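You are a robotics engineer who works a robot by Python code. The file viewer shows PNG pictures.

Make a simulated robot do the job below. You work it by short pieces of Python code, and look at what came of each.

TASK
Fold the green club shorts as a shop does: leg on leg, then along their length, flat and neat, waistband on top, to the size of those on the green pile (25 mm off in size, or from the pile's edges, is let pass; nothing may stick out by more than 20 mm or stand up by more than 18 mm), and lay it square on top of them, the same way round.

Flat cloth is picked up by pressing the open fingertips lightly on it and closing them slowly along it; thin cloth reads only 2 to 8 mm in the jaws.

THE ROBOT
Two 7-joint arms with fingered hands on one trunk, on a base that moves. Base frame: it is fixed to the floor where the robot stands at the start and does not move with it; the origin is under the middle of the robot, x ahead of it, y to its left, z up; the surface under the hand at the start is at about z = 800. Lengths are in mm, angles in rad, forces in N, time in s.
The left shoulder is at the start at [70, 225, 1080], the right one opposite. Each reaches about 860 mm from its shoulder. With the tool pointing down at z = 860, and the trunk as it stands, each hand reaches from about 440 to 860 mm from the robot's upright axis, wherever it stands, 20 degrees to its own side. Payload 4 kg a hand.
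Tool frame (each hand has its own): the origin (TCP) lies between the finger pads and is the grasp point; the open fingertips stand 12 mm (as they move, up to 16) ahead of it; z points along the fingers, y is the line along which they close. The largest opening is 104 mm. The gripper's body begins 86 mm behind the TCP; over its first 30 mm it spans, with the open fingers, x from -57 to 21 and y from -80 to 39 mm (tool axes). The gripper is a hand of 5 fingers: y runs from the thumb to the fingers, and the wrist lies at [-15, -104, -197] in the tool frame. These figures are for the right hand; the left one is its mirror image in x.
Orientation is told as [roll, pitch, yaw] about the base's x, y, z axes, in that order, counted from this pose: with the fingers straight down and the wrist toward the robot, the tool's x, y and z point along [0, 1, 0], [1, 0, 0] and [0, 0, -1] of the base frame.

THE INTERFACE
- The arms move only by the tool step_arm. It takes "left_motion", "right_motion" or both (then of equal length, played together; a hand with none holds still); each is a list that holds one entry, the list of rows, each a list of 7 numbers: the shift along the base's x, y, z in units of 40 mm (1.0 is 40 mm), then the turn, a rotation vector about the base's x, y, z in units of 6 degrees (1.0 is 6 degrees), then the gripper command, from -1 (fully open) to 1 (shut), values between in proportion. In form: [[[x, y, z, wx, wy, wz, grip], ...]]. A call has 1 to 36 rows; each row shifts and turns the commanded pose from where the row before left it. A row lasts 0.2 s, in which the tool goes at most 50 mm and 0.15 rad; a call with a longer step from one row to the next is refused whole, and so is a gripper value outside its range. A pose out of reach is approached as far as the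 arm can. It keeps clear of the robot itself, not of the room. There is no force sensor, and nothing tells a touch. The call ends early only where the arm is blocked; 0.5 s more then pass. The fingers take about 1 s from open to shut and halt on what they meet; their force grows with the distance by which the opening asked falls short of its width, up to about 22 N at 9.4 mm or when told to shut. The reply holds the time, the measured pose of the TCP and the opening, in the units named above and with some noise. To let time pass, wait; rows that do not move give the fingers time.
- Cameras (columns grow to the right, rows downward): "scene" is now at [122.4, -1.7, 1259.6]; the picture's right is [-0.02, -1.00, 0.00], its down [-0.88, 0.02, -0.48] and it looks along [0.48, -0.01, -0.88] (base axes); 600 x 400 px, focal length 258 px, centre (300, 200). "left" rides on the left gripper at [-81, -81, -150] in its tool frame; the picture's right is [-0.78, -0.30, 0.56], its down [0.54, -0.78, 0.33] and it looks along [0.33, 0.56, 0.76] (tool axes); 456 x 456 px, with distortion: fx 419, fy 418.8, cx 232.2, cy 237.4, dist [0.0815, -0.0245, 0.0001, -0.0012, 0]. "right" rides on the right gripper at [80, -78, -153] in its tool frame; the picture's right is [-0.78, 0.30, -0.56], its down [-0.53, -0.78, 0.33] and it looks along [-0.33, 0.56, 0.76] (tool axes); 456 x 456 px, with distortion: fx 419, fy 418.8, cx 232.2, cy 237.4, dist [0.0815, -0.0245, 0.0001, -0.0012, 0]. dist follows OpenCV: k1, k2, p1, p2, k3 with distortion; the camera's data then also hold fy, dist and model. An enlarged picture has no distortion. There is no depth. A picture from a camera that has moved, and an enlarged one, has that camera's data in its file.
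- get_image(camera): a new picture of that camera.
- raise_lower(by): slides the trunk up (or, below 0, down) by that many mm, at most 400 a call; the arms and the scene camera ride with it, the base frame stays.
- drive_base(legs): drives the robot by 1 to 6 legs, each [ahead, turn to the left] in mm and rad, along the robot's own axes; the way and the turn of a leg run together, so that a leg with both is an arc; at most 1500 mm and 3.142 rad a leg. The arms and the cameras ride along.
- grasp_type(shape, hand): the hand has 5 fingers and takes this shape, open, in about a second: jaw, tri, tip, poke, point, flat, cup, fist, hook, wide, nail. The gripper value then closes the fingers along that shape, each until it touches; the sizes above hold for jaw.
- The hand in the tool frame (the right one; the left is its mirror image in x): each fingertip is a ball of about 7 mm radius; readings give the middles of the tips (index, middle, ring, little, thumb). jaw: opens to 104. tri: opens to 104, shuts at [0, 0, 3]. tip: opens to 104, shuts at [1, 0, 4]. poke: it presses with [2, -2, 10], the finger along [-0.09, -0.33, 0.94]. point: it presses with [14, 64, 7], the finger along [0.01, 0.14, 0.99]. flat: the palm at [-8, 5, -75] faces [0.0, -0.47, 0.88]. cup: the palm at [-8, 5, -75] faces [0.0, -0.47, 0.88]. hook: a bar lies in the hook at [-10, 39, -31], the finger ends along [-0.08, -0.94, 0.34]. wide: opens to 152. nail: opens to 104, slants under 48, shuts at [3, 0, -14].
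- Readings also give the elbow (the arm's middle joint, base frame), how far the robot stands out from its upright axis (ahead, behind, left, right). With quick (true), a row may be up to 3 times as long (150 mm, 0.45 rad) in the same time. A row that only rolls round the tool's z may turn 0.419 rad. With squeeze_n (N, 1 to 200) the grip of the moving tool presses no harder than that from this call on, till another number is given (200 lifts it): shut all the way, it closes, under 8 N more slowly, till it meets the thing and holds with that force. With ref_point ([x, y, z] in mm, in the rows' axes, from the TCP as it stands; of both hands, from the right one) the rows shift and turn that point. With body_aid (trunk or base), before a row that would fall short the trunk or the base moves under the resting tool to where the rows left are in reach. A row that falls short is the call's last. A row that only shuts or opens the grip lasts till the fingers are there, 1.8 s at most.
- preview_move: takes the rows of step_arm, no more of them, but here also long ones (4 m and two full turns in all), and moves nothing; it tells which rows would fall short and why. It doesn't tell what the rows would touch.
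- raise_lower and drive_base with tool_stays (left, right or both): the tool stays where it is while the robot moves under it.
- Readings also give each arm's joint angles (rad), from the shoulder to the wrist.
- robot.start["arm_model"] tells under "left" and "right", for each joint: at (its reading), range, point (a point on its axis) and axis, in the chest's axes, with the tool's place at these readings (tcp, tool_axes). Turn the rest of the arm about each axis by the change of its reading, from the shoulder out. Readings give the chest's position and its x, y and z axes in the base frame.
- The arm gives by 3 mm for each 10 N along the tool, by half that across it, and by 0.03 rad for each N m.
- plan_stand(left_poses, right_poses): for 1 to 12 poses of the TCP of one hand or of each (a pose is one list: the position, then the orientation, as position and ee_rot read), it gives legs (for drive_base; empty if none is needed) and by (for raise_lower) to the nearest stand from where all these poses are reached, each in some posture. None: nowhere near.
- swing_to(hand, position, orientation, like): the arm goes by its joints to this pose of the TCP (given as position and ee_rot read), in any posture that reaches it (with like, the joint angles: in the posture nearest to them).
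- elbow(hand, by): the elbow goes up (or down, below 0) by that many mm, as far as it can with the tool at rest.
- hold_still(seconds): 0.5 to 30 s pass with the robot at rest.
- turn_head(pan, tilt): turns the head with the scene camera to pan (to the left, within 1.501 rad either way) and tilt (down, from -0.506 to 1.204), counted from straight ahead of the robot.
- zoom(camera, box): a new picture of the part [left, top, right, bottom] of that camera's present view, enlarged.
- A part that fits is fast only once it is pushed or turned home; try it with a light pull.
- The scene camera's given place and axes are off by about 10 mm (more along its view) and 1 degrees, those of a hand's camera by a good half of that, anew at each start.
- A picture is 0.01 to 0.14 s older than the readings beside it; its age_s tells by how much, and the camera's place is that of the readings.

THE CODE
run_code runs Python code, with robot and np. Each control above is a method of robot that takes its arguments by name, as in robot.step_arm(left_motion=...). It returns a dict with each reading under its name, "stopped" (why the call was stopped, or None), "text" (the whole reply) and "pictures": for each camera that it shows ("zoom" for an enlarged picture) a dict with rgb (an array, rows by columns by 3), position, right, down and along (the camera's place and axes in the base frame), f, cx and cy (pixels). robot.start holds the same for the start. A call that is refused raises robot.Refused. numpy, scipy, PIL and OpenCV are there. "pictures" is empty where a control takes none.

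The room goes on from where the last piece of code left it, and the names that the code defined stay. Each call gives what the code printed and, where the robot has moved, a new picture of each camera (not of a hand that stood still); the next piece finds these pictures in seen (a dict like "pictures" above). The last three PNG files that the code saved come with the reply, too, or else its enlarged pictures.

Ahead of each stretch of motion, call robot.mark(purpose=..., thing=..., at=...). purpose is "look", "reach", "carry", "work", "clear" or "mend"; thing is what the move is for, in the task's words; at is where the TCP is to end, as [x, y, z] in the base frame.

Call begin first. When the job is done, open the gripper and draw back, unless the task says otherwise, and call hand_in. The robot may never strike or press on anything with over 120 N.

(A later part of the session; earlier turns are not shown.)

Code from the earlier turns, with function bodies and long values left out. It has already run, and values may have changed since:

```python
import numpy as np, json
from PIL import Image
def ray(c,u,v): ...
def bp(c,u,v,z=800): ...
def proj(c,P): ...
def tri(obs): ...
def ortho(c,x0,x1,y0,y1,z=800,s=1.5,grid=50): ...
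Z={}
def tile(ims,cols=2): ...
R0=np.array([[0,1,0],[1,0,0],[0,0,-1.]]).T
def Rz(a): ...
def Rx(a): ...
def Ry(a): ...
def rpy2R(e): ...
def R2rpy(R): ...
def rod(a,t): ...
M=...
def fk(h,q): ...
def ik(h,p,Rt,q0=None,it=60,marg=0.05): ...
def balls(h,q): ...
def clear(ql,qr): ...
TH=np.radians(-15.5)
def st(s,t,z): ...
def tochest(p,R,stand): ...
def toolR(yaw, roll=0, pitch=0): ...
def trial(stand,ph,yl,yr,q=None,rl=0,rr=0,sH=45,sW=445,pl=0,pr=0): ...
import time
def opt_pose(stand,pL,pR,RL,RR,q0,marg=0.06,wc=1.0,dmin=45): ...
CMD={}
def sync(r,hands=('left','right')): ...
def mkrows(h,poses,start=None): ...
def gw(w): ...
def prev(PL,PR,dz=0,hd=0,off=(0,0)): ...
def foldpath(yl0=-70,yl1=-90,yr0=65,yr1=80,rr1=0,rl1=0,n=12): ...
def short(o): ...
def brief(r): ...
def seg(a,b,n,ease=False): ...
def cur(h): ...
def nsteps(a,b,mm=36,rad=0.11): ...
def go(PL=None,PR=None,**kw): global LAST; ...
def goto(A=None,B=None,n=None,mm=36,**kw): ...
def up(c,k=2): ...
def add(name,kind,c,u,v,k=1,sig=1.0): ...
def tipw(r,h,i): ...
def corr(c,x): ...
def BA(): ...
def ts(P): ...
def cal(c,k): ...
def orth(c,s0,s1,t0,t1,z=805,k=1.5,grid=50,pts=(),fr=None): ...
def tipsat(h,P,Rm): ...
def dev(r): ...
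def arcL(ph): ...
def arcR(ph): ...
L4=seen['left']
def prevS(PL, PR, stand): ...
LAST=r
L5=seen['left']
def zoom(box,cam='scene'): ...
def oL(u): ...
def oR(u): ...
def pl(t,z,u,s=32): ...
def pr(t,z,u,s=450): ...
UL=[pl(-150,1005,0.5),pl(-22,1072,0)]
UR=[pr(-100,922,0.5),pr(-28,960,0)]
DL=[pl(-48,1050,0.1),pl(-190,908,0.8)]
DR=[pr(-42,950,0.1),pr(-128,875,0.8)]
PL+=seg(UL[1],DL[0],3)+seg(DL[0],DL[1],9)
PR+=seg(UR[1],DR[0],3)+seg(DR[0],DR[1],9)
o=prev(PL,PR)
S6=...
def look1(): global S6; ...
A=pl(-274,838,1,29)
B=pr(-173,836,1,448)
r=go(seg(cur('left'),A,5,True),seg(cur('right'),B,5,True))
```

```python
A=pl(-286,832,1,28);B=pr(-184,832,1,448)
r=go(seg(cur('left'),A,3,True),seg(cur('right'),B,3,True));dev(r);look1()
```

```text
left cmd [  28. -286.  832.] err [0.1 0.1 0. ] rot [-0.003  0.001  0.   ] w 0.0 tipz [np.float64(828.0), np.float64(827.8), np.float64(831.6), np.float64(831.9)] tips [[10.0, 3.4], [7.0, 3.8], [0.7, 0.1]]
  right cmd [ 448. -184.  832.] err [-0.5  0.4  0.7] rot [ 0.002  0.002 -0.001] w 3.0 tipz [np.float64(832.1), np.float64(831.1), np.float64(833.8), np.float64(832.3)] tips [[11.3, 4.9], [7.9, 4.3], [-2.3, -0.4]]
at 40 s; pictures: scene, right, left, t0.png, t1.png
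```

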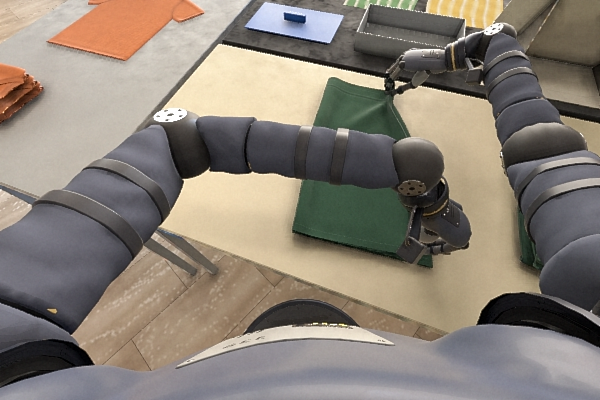

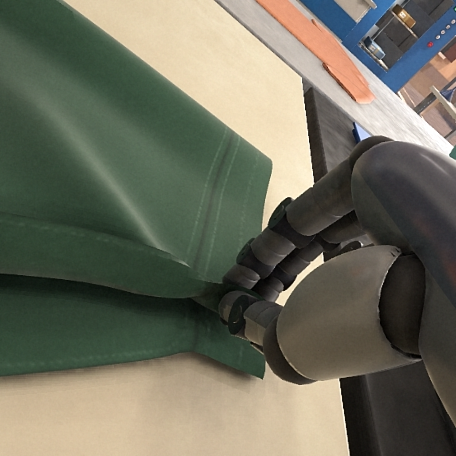

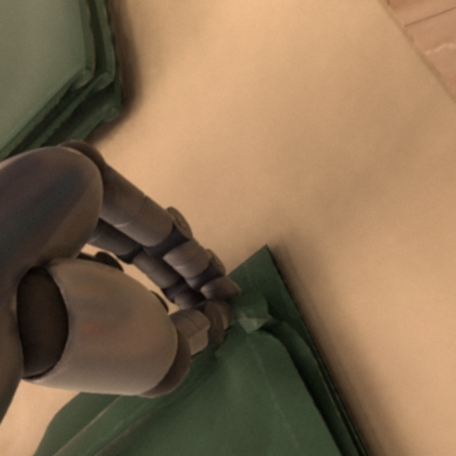

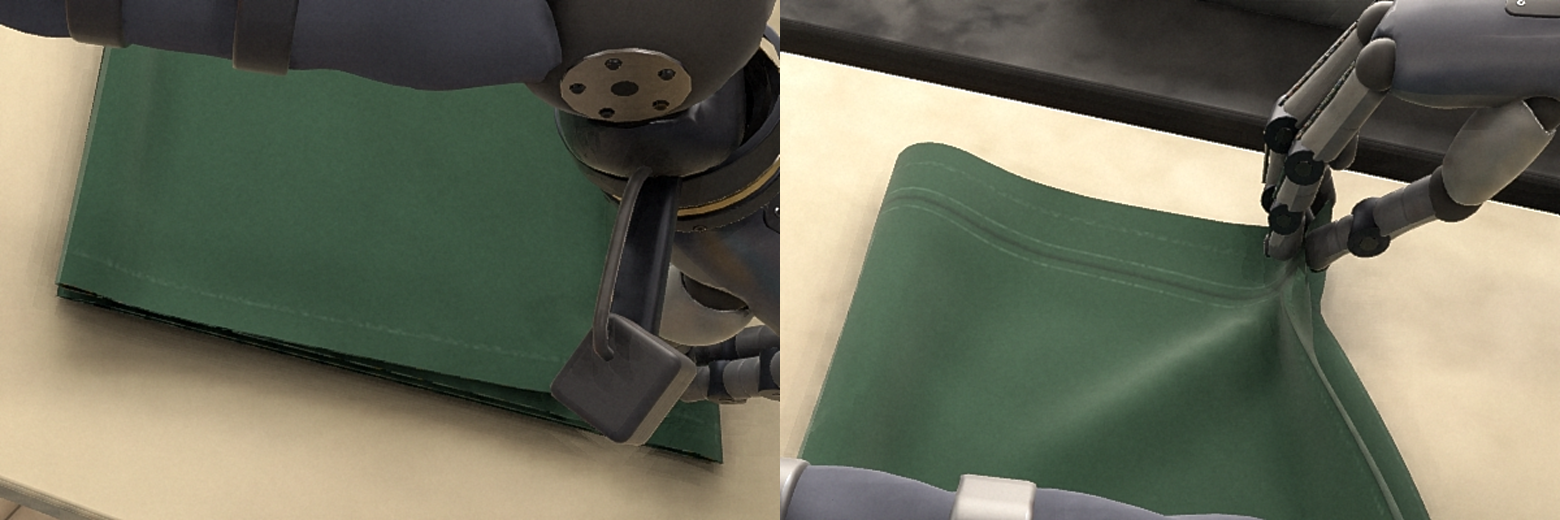

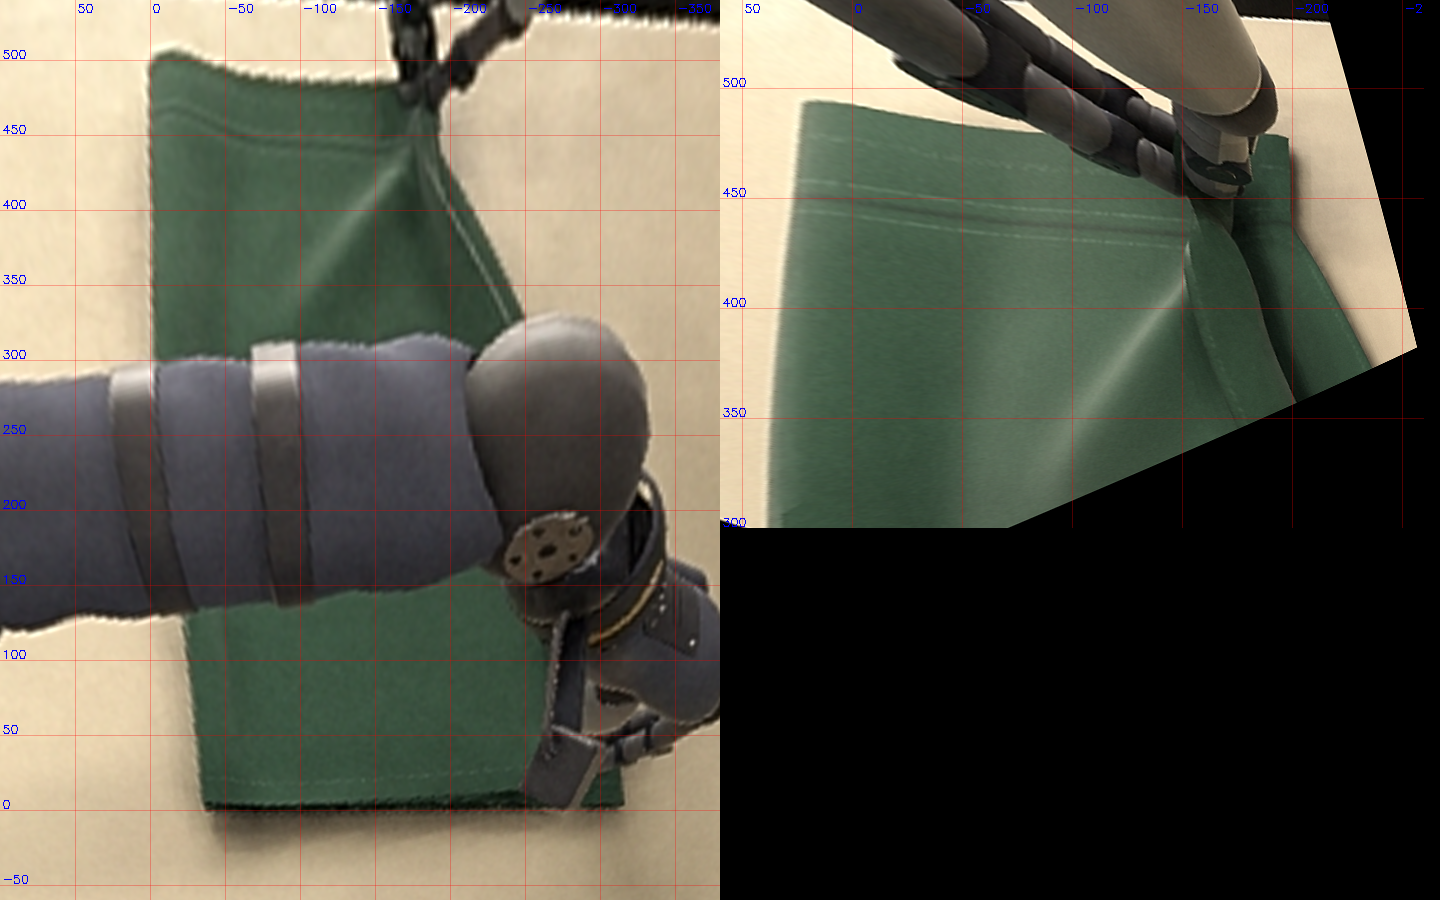

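```python
A1=(st(28,-304,834),oL(1),gw(46));B1=(st(448,-203,838),oR(1),gw(46))
A2=(st(34,-312,885),oL(1),gw(50));B2=(st(444,-215,890),oR(1),gw(50))
PL=seg(cur('left'),A1,4)+[A1]+seg(A1,A2,3);PR=seg(cur('right'),B1,4)+[B1]+seg(B1,B2,3)
o=prev(PL,PR);print(short(o))
if 'every row' in o['text']:
    robot.mark(purpose='clear',thing='green shorts',at=A2[0].round().tolist())
    r=go(PL,PR);dev(r);look1()
```

```text
every row is in reach
  left cmd [  34. -312.  885.] err [-0.5 -0.1  0.3] rot [-0.004 -0.001  0.   ] w 49.2 tipz [np.float64(879.7), np.float64(879.1), np.float64(883.0), np.float64(883.2)] tips [[32.3, 3.7], [32.6, 4.3], [-32.8, 4.0]]
  right cmd [ 444. -215.  890.] err [-1.   0.   0.3] rot [ 0.002  0.002 -0.001] w 49.5 tipz [np.float64(897.5), np.float64(897.3), np.float64(900.8), np.float64(876.7)] tips [[32.5, 4.3], [31.7, 3.8], [-32.5, 2.7]]
at 42 s; pictures: scene, right, left, t0.png, t1.png
```

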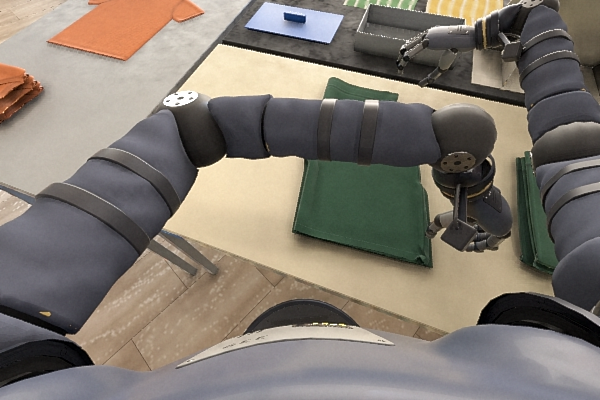

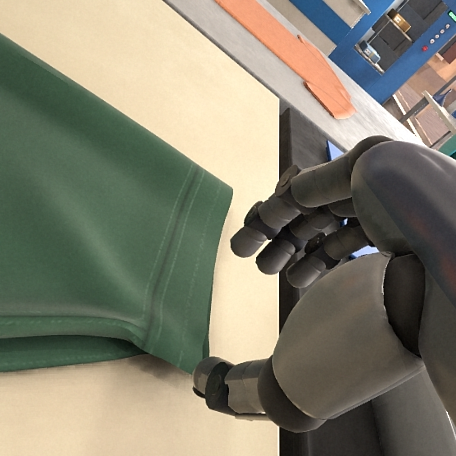

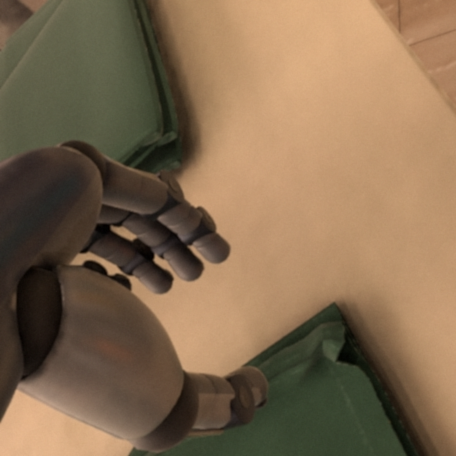

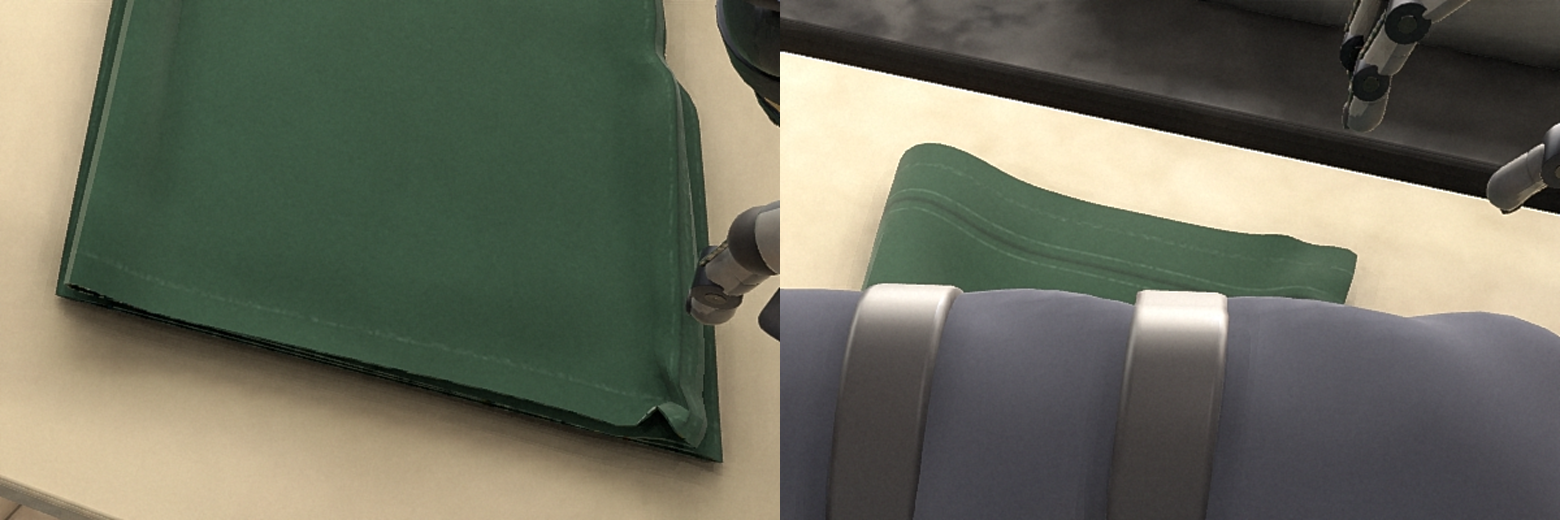

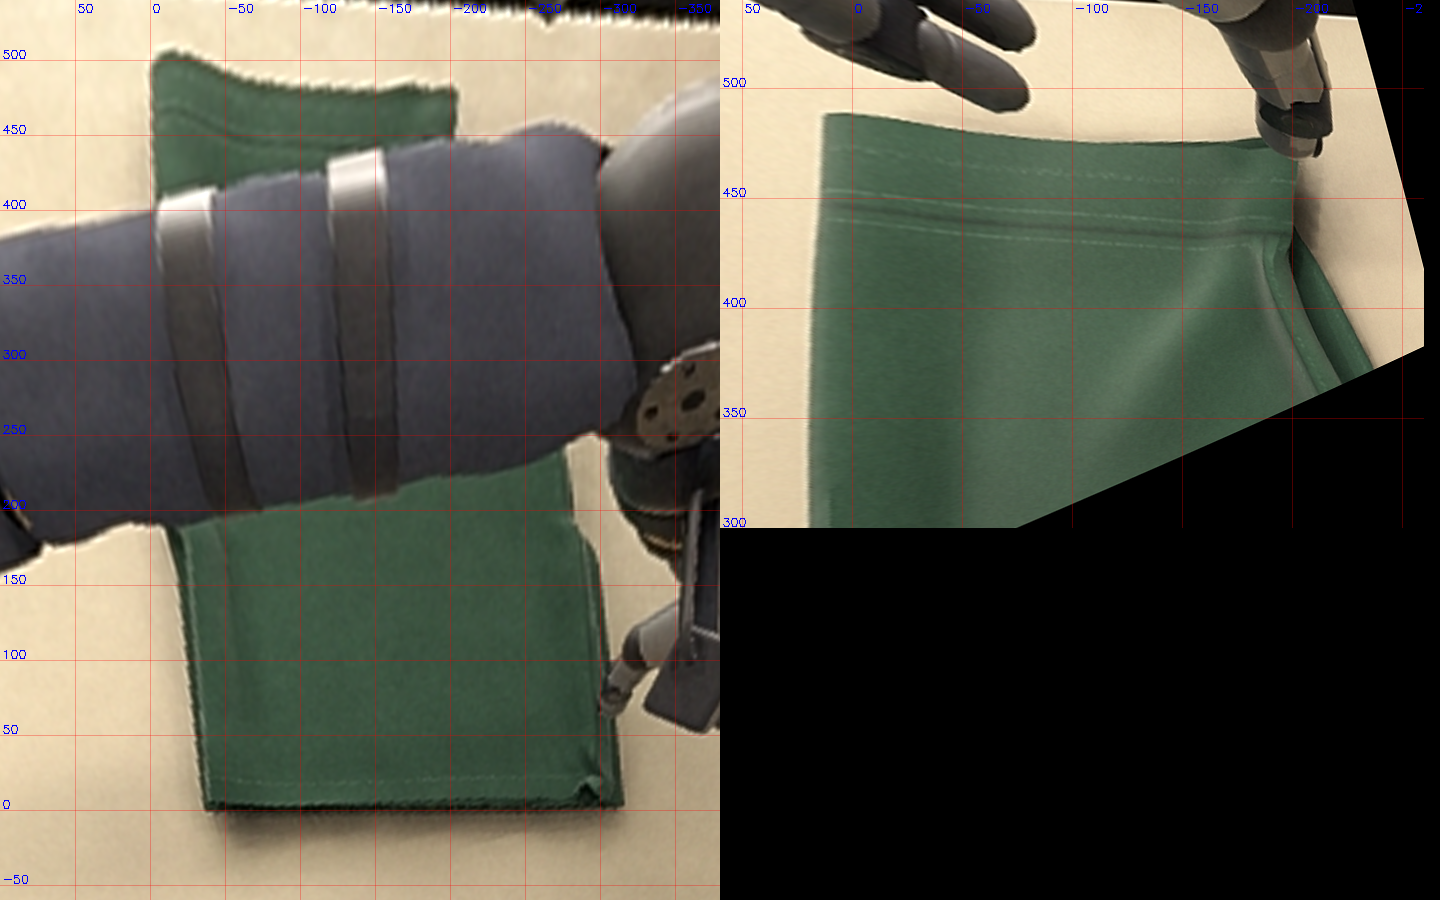

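```python
L7=seen['left'];R7=seen['right'];S7=seen['scene']
def seqC(pit=40,sF=60):
    Q=[]
    def two(s,tl,z,p,dth=0):
        c=np.array([s,tl-110]);e=Rz(np.radians(dth))[:2,:2]@[0,110]
        Q.append(((st(*(c+e),z),toolR(dth,-7,-p)),(st(*(c-e),z),toolR(dth,7,-p))))
    two(200,-38,920,0);two(200,-38,818,0);two(200,-38,1000,10);two(200,-38,1130,25);two(270,-280,1160,30);two(sF+290,-530,1150,30,-3);two(sF+150,-525,1000,35,-3);two(sF,-520,868,pit,-3);two(sF-50,-520,900,pit,-3)
    return Q
t0=time.time()
for s0,tt,hd,z in [(-450,-400,0,1130),(-400,-400,0,1130),(-400,-400,0,1200),(-450,-400,0,1200),(-420,-350,-5,1160),(-420,-450,0,1160),(-350,-400,0,1200)]:
    p=st(s0,tt,0);stand=(p[0],p[1],TH+np.radians(hd),z);q=np.r_[M['left']['at'],M['right']['at']];out=[]
    for (pL,RL_),(pR,RR_) in seqC():
        q,e=opt_pose(stand,pL,pR,RL_,RR_,q,dmin=5);out.append('%d/%d %d/%d c%d b%d'%tuple(e))
    print(s0,tt,hd,z,' | '.join(out))
print(time.time()-t0, ts([*LAST['robot x, y, heading'][:2],0]))
```

```text
-450 -400 0 1130 0/0 0/0 c30 b223 | 0/0 0/0 c30 b209 | 0/0 0/0 c26 b228 | 0/0 0/0 c19 b226 | 0/0 0/0 c15 b304 | 9/1 0/0 c23 b180 | 0/0 0/0 c13 b185 | 0/0 0/0 c9 b124 | 0/0 0/0 c9 b77
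-400 -400 0 1130 0/0 0/0 c30 b230 | 0/0 0/0 c30 b217 | 0/0 0/0 c26 b227 | 0/0 0/0 c19 b212 | 0/0 0/0 c15 b290 | 0/0 0/0 c16 b213 | 0/0 0/0 c13 b214 | 0/0 0/0 c9 b77 | 0/0 13/1 c20 b30
-400 -400 0 1200 0/0 0/0 c30 b220 | 0/0 0/0 c30 b197 | 0/0 0/0 c26 b215 | 0/0 0/0 c19 b210 | 0/0 0/0 c15 b283 | 0/0 0/0 c16 b225 | 0/0 0/0 c13 b210 | 0/0 0/0 c9 b77 | 0/0 0/0 c9 b30
-450 -400 0 1200 0/0 0/0 c30 b212 | 0/0 0/0 c30 b185 | 0/0 0/0 c26 b209 | 0/0 0/0 c19 b220 | 0/0 0/0 c15 b287 | 1/0 0/0 c17 b186 | 0/0 0/0 c13 b234 | 0/0 0/0 c9 b124 | 0/0 0/0 c9 b77
-420 -350 -5 1160 0/0 0/0 c30 b226 | 0/0 0/0 c30 b207 | 0/0 0/0 c26 b229 | 0/0 0/0 c19 b220 | 0/0 0/0 c15 b301 | 0/0 0/0 c16 b200 | 0/0 0/0 c13 b228 | 0/0 0/0 c9 b112 | 0/0 0/0 c9 b67
-420 -450 0 1160 0/0 0/0 c30 b198 | 0/0 0/0 c30 b177 | 0/0 0/0 c26 b200 | 0/0 0/0 c19 b203 | 0/0 0/0 c15 b280 | 0/0 0/0 c16 b241 | 0/0 0/0 c13 b228 | 0/0 0/0 c9 b84 | 0/0 7/1 c12 b35
-350 -400 0 1200 0/0 0/0 c30 b210 | 0/0 0/0 c30 b194 | 0/0 0/0 c26 b200 | 0/0 0/0 c19 b181 | 0/0 0/0 c15 b252 | 0/0 0/0 c16 b241 | 0/0 0/0 c13 b175 | 0/0 0/0 c9 b30 | 13/1 1/0 c6 b-2
16.18678379058838 [-300.45319553 -147.16658872    0.        ]
at 42 s; pictures: none, as the robot has not moved
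```

```python
def rel(x,y,z,yaw=0,roll=0,pitch=0):
    bx,by,h=LAST['robot x, y, heading']
    return np.r_[bx,by,0]+Rz(h)@[x,y,z],Rz(h)@Rx(np.radians(roll))@Ry(np.radians(pitch))@Rz(np.radians(yaw))@R0
A=(*rel(560,270,1060,0,-7),gw(66));B=(*rel(560,-170,1060,0,7),gw(66))
n=max(nsteps(cur('left'),A,40),nsteps(cur('right'),B,40))+2
PL=seg(cur('left'),A,n,True);PR=seg(cur('right'),B,n,True)
o=prev(PL,PR);print(n,short(o))
if 'every row' in o['text']:
    robot.mark(purpose='reach',thing='green shorts, fold line',at=st(200,-38,920).round().tolist())
    r=go(PL,PR)
    S8=robot.get_image(camera='scene')['pictures']['scene'];Z['s8']=zoom([240,60,570,280])
    bx,by,h=r['robot x, y, heading'];T=st(-420,-370,0);d=np.array([bx,by])-T[:2];a=np.arctan2(d[1],d[0])
    legs=[[0,float(a-h)],[-float(np.linalg.norm(d)),0],[0,float(TH+np.radians(-3)-a)]];print(legs)
    r=robot.drive_base(legs=legs);LAST=r;brief(r);sync(r)
    Image.fromarray(orth(cal(S8,'scene'),-60,540,-700,100,z=810,k=1.5)).save('t1.png')
```

```text
20 every row is in reach
[[0, 0.7038623825058445], [-252.8757948908043, 0], [0, -1.1307482941247955]]
t 53.4 stop None base [-218.1, -188.6, -0.332] chest [-216.6, -188.0, 1128.7]
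  left [398.2, -111.9, 1060.0] [-0.124, -0.002, -0.333] w 65.7 tips [[-6.1, 40.4, 4.2], [10.9, 40.2, 4.1], [28.1, 40.4, -0.3], [41.7, 42.0, -11.6], [-0.4, -39.5, 3.2]] q [1.618, 1.093, -1.232, 1.878, 1.326, -1.391, 0.82] el [175.0, 215.0, 1143.0]
  right [255.2, -527.7, 1060.4] [0.121, 0.002, -0.328] w 65.4 tips [[7.0, 40.0, 3.9], [-10.4, 39.8, 4.2], [-27.8, 40.7, -0.2], [-43.1, 41.4, -11.7], [0.6, -39.4, 3.0]] q [1.25, 0.646, -0.719, 1.906, 0.972, -1.812, 0.908] el [-38.0, -688.0, 1057.0]
at 53 s; pictures: scene, right, left, t1.png
```

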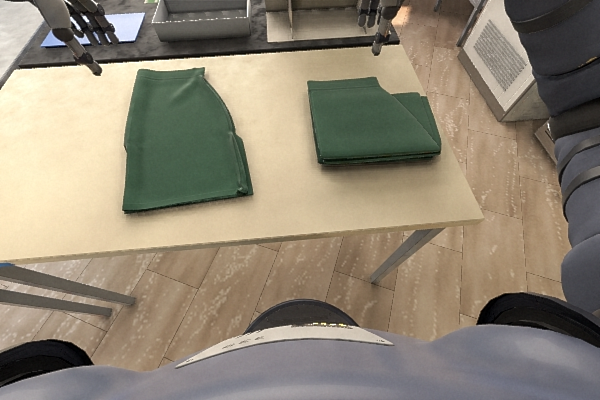

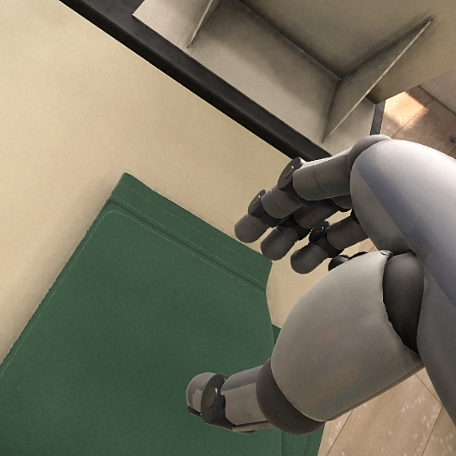

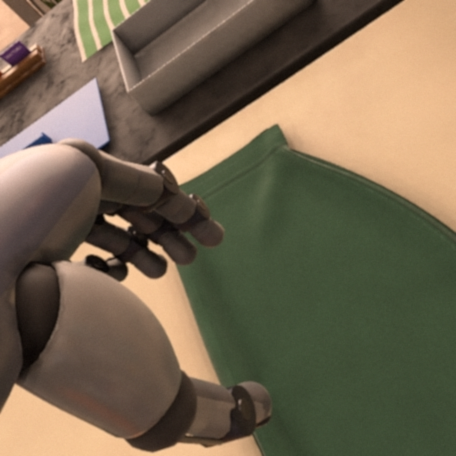

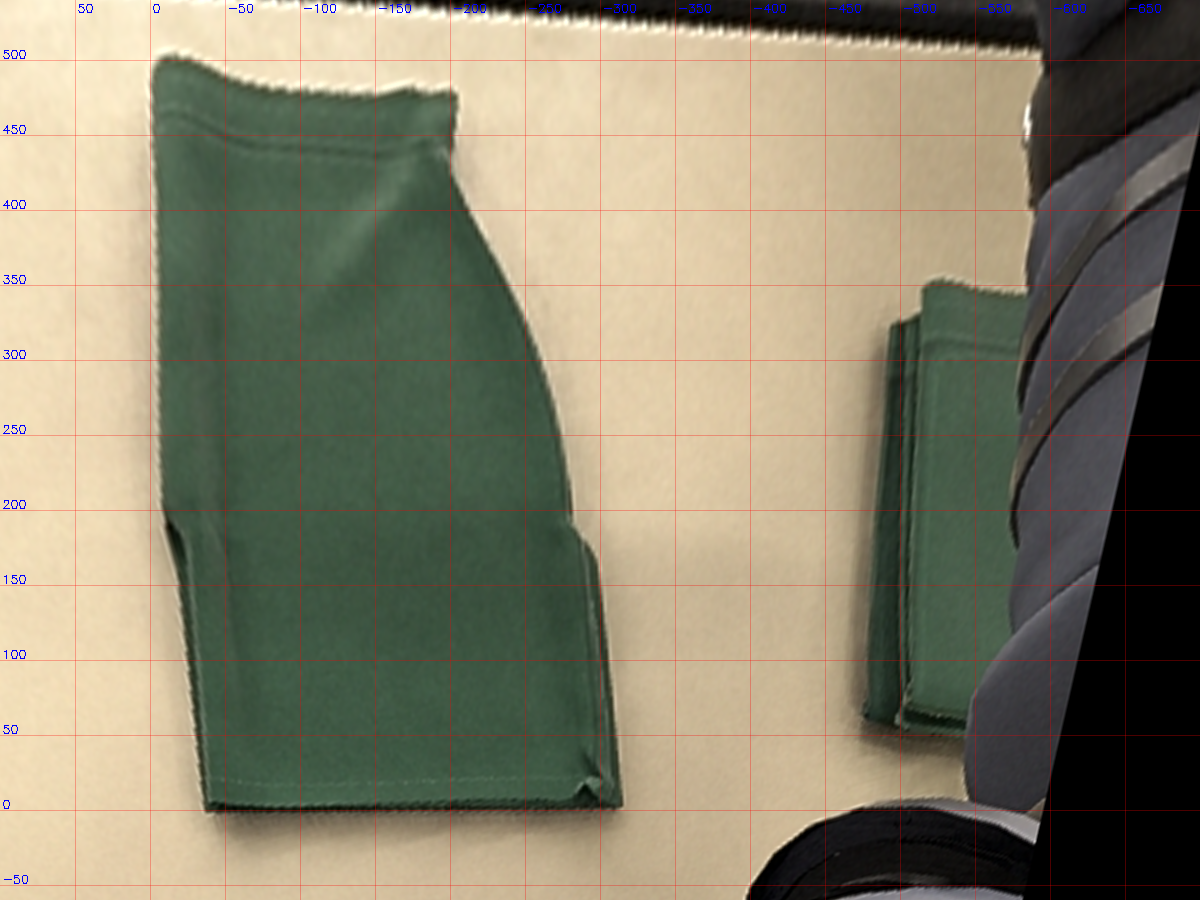

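```python
S9=seen['scene'];L9=seen['left'];R9=seen['right']
Z['pile']=zoom([295,68,451,172]);Z['sh']=zoom([75,60,315,220])
Z['pnl']=zoom([300,125,375,175]);Z['pnr']=zoom([385,125,460,175]);Z['pfl']=zoom([295,65,370,115]);Z['pfr']=zoom([365,65,440,115])
Image.fromarray(tile([Z[k]['rgb'] for k in('pfl','pfr','pnl','pnr')])).save('t0.png')
Image.fromarray(up(Z['pile'],2)).save('t1.png')
Image.fromarray(tile([up(Z['sh'],1.4),up(R9,1.6)])).save('t2.png')
```

```text
at 53 s; pictures: t0.png, t1.png, t2.png
```

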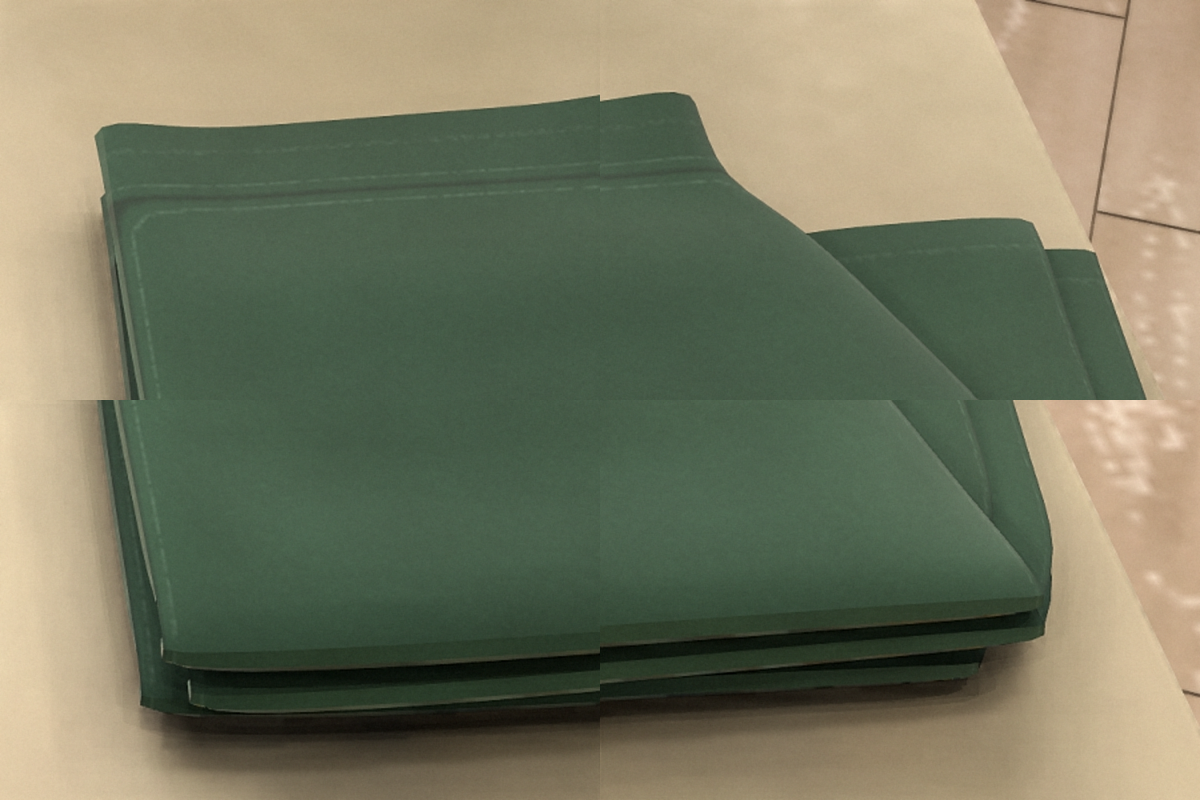

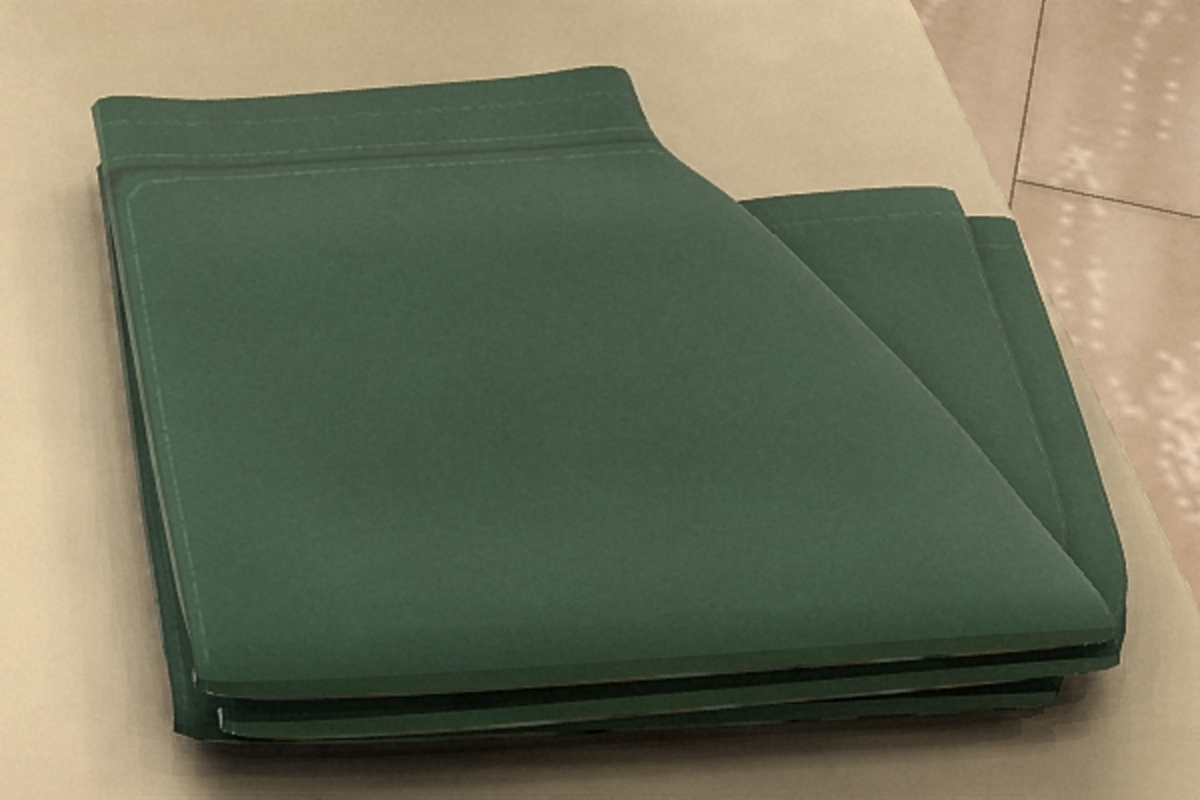

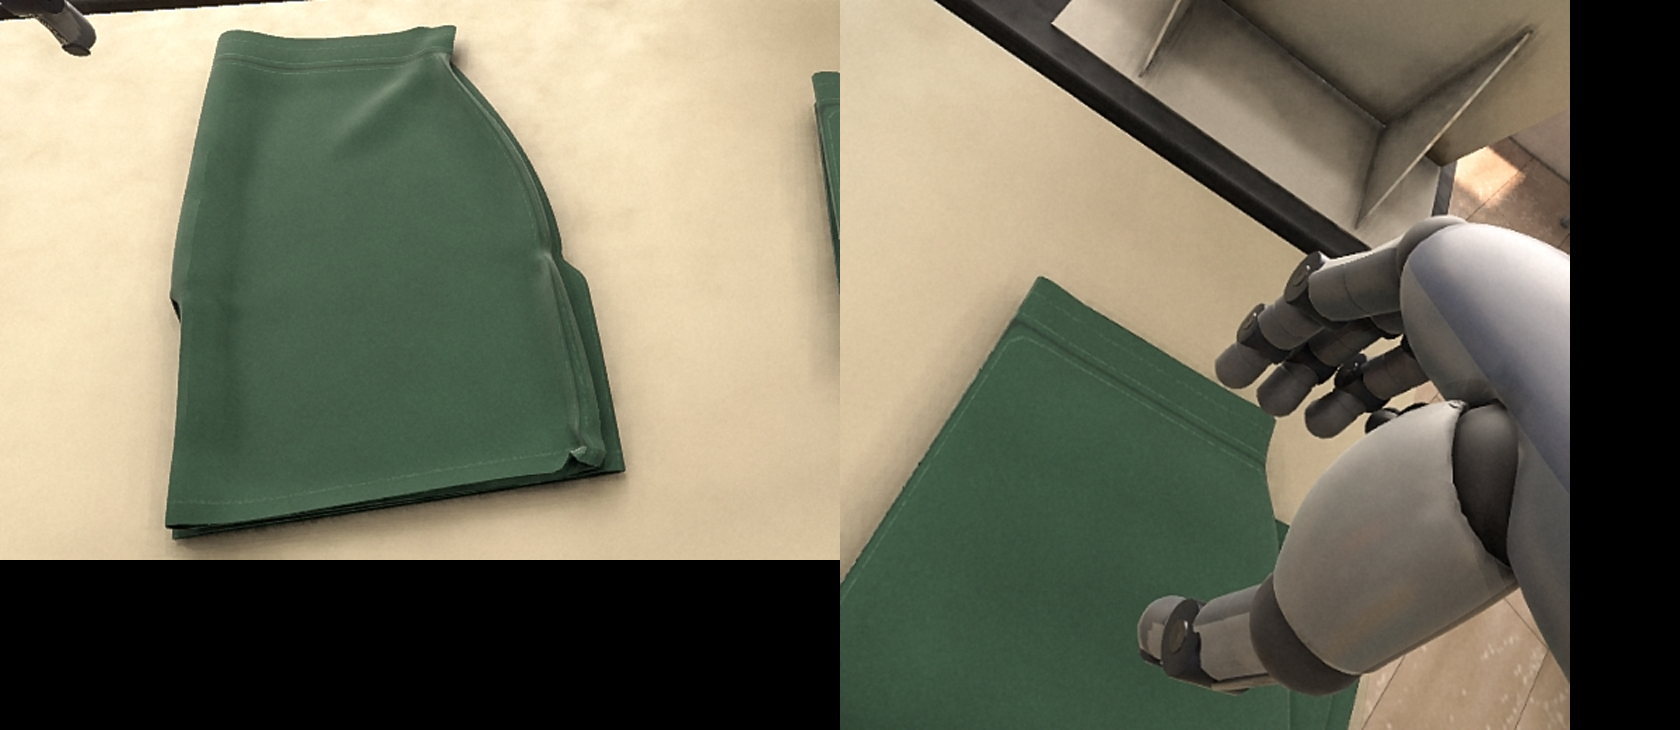

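```python
cs=lambda c:cal(c,'scene');cl=lambda c:cal(c,'left');cr=lambda c:cal(c,'right')
def T3(n,obs):
    P,e=tri(obs);print(n,ts(P).round(1),e);return P
T3('stitch',[(cs(Z['pfl']),140,219),(cr(R9),177/1.6,339/1.6),(cs(Z['p1']),199,163)])
T3('stitch',[(cs(Z['pfl']),140,219),(cr(R9),177/1.6,339/1.6)])
T3('farleft',[(cs(Z['pfl']),99,130),(cr(R9),199/1.6,277/1.6),(cs(Z['p1']),119,106)])
T3('nearleft',[(cs(Z['pnl']),162,255),(cl(L5),136,99),(cl(L7),163,131)])
T3('waist right seam',[(cs(Z['pfr']),120,163),(cr(R9),426/1.6,466/1.6)])
print('hemRO',ts(bp(cs(Z['sh']),626/1.4,470/1.4,808)),'hemRI',ts(bp(cs(Z['sh']),173/1.4,539/1.4,805)))
T3('hemRO',[(cs(Z['sh']),626/1.4,470/1.4),(cs(Z['hr']),422,271),(cl(L7),335,302),(cl(L4),292,132)])
Image.fromarray(tile([orth(cs(Z['pile']),0,400,-850,-430,z=846,k=2),orth(cr(R9),0,400,-850,-430,z=846,k=2)])).save('t0.png')
Image.fromarray(tile([orth(cs(Z['sh']),-30,520,-350,50,z=812,k=1.8),orth(cl(L9),-30,520,-350,50,z=812,k=1.8)])).save('t1.png')
```

```text
stitch [ 265.3 -497.4  847.2] [array([ 1.8, -0.1]), array([-0.3, -1.2]), array([1.4, 2. ])]
stitch [ 264.3 -497.5  847.6] [array([2.6, 0.9]), array([-0.5, -0.6])]
farleft [ 317.5 -492.1  842.6] [array([0.3, 1.2]), array([ 0.1, -1. ]), array([1.5, 1. ])]
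nearleft [  56.1 -477.7  841.4] [array([1.1, 1.3]), array([ 0.7, -5.2]), array([-1.2,  5.5])]
waist right seam [ 258.  -678.7  850.7] [array([ 5.1, -1.1]), array([-1.2, -0.6])]
hemRO [   3.15427908 -318.09390516  808.        ] hemRI [  0.72563558 -36.04057307 805.        ]
hemRO [   5.2 -318.2  803.5] [array([0.8, 0.6]), array([ -8.5, -15.3]), array([ 0.6, -1.4]), array([ 0.8, -1.1])]
at 53 s; pictures: t0.png, t1.png
```

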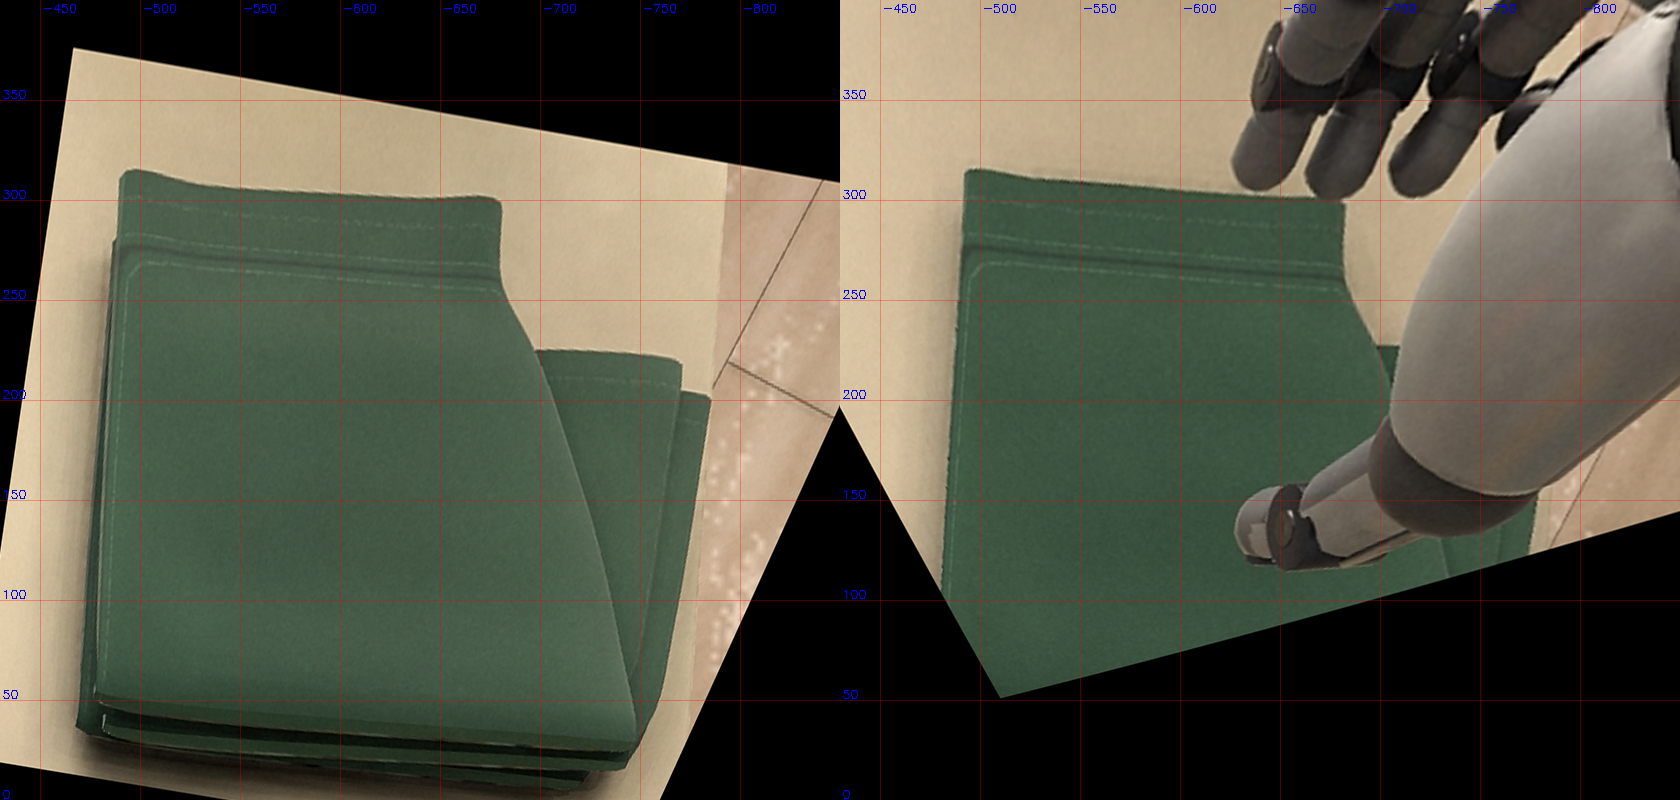

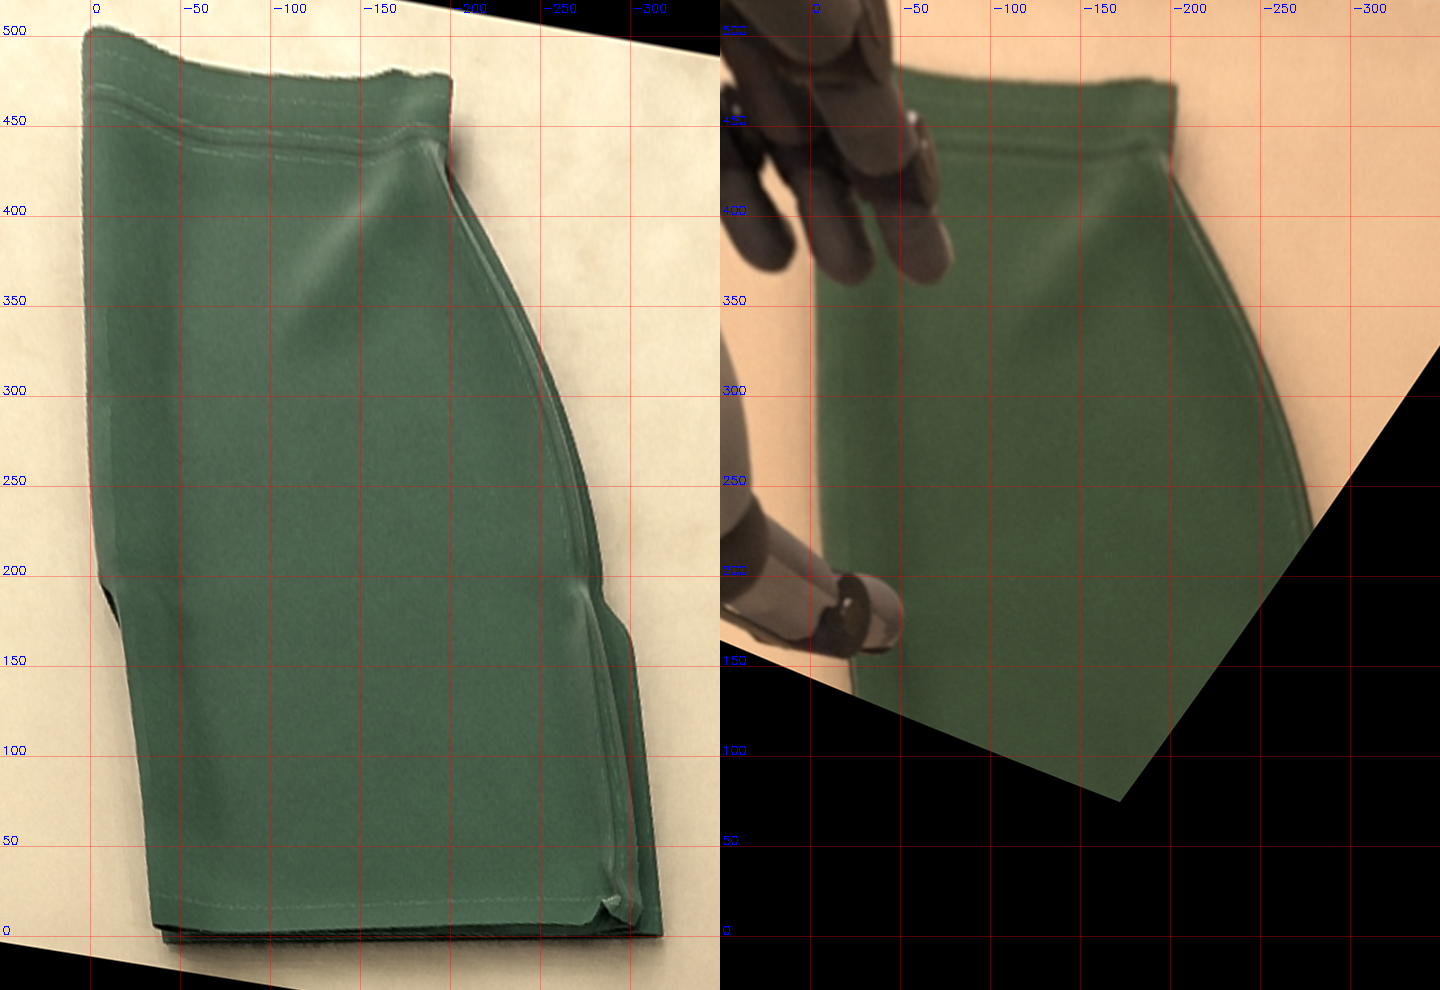

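```python
PO=st(53,-479,0)[:2];PTH=TH+np.radians(-4)
def pp(s,t,z): return np.r_[PO+Rz(PTH)[:2,:2]@[s,t],z]
def ps(P): return np.r_[Rz(-PTH)[:2,:2]@(np.array(P[:2])-PO),P[2]]
def oS(roll,pit,th=None): # roll about the fingers' plane, then pitch forward
    return Rz(TH if th is None else th)@Ry(np.radians(-pit))@Rx(np.radians(roll))@R0
def test(ro,tl=-40,tr=-258):
    W=[]
    for s,z,p in[(205,900,0),(205,813,0),(205,960,8),(205,1130,25)]:W.append(((st(s,tl,z),oS(-ro,p),0.4),(st(s,tr,z),oS(ro,p),0.4)))
    W.append(((st(270,tl-240,1160),oS(-ro,30),1),(st(270,tr-240,1160),oS(ro,30),1)))
    for s,z,p in[(300,1150,30),(220,1060,30),(150,990,35),(80,920,40),(20,868,45),(-20,880,45)]:W.append(((pp(s,tl+5,z),oS(-ro,p,PTH),1),(pp(s,tr+5,z),oS(ro,p,PTH),1)))
    return [w[0] for w in W],[w[1] for w in W]
x,y,h=LAST['robot x, y, heading']
for ro in(3,7):
    for z in (1129,1190): print(ro,z,short(prevS(*test(ro),(x,y,h,z))))
```

```text
3 1129 every row is in reach
3 1190 every row is in reach
7 1129 every row is in reach
7 1190 every row is in reach
at 53 s; pictures: scene
```

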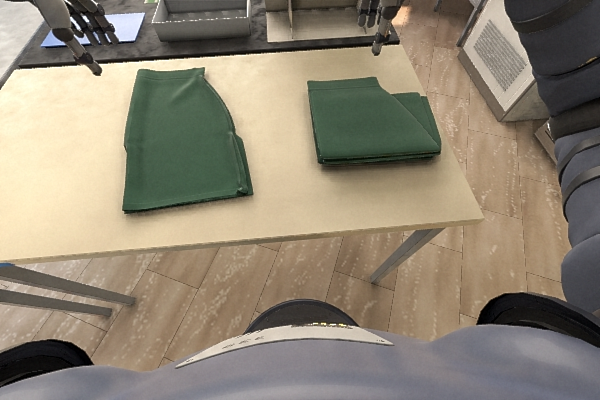

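```python
robot.mark(purpose='reach',thing='green shorts, fold line',at=st(205,-40,815).round().tolist())
OL=oS(-4,1);OR=oS(4,1);W=68
A=(st(205,-40,880),OL,gw(W));B=(st(205,-258,880),OR,gw(W))
A2=(st(205,-40,840),OL,gw(W));B2=(st(205,-258,840),OR,gw(W))
PL=seg(cur('left'),A,14,True)+seg(A,A2,3);PR=seg(cur('right'),B,14,True)+seg(B,B2,3)
o=prev(PL,PR);print(short(o))
if 'every row' in o['text']:
    r=go(PL,PR);dev(r);brief(r)
    L10=robot.get_image(camera='left')['pictures']['left'];R10=robot.get_image(camera='right')['pictures']['right']
    Image.fromarray(tile([orth(cl(L10),110,310,-130,50,z=818,k=3,grid=20,pts=tipsat('left',*CMD['left'])),orth(cr(R10),110,310,-340,-160,z=812,k=3,grid=20,pts=tipsat('right',*CMD['right']))])).save('t0.png')
```

```text
every row is in reach
  left cmd [205. -40. 840.] err [0.4 0.1 0.7] rot [0.003 0.003 0.001] w 67.2 tipz [np.float64(837.3), np.float64(836.7), np.float64(839.7), np.float64(836.8)] tips [[41.3, 4.4], [41.0, 3.8], [-40.5, 3.3]]
  right cmd [ 205. -258.  840.] err [ 0.4  0.1 -0.4] rot [-0.002 -0.001 -0.002] w 68.1 tipz [np.float64(836.5), np.float64(836.5), np.float64(838.7), np.float64(835.7)] tips [[41.3, 4.3], [41.2, 3.2], [-41.9, 3.1]]
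t 57.2 stop None base [-218.1, -188.7, -0.332] chest [-216.6, -188.4, 1128.8]
  left [469.8, -40.9, 840.7] [-0.068, -0.014, -0.27] w 67.2 tips [[-6.4, 41.3, 4.4], [11.5, 41.0, 3.8], [28.1, 40.4, -0.3], [41.7, 42.0, -11.6], [0.9, -40.5, 3.3]] q [1.23, 1.152, -1.412, 1.665, 1.031, -0.867, 0.764] el [156.0, 231.0, 1081.0]
  right [411.6, -251.0, 839.6] [0.068, -0.019, -0.272] w 68.1 tips [[6.0, 41.3, 4.3], [-10.9, 41.2, 3.2], [-27.8, 40.7, -0.2], [-42.9, 40.5, -11.9], [0.2, -41.9, 3.1]] q [1.323, -0.094, -1.52, 1.14, 0.7, -1.248, 1.309] el [92.0, -479.0, 1050.0]
at 57 s; pictures: scene, right, left, t0.png
```

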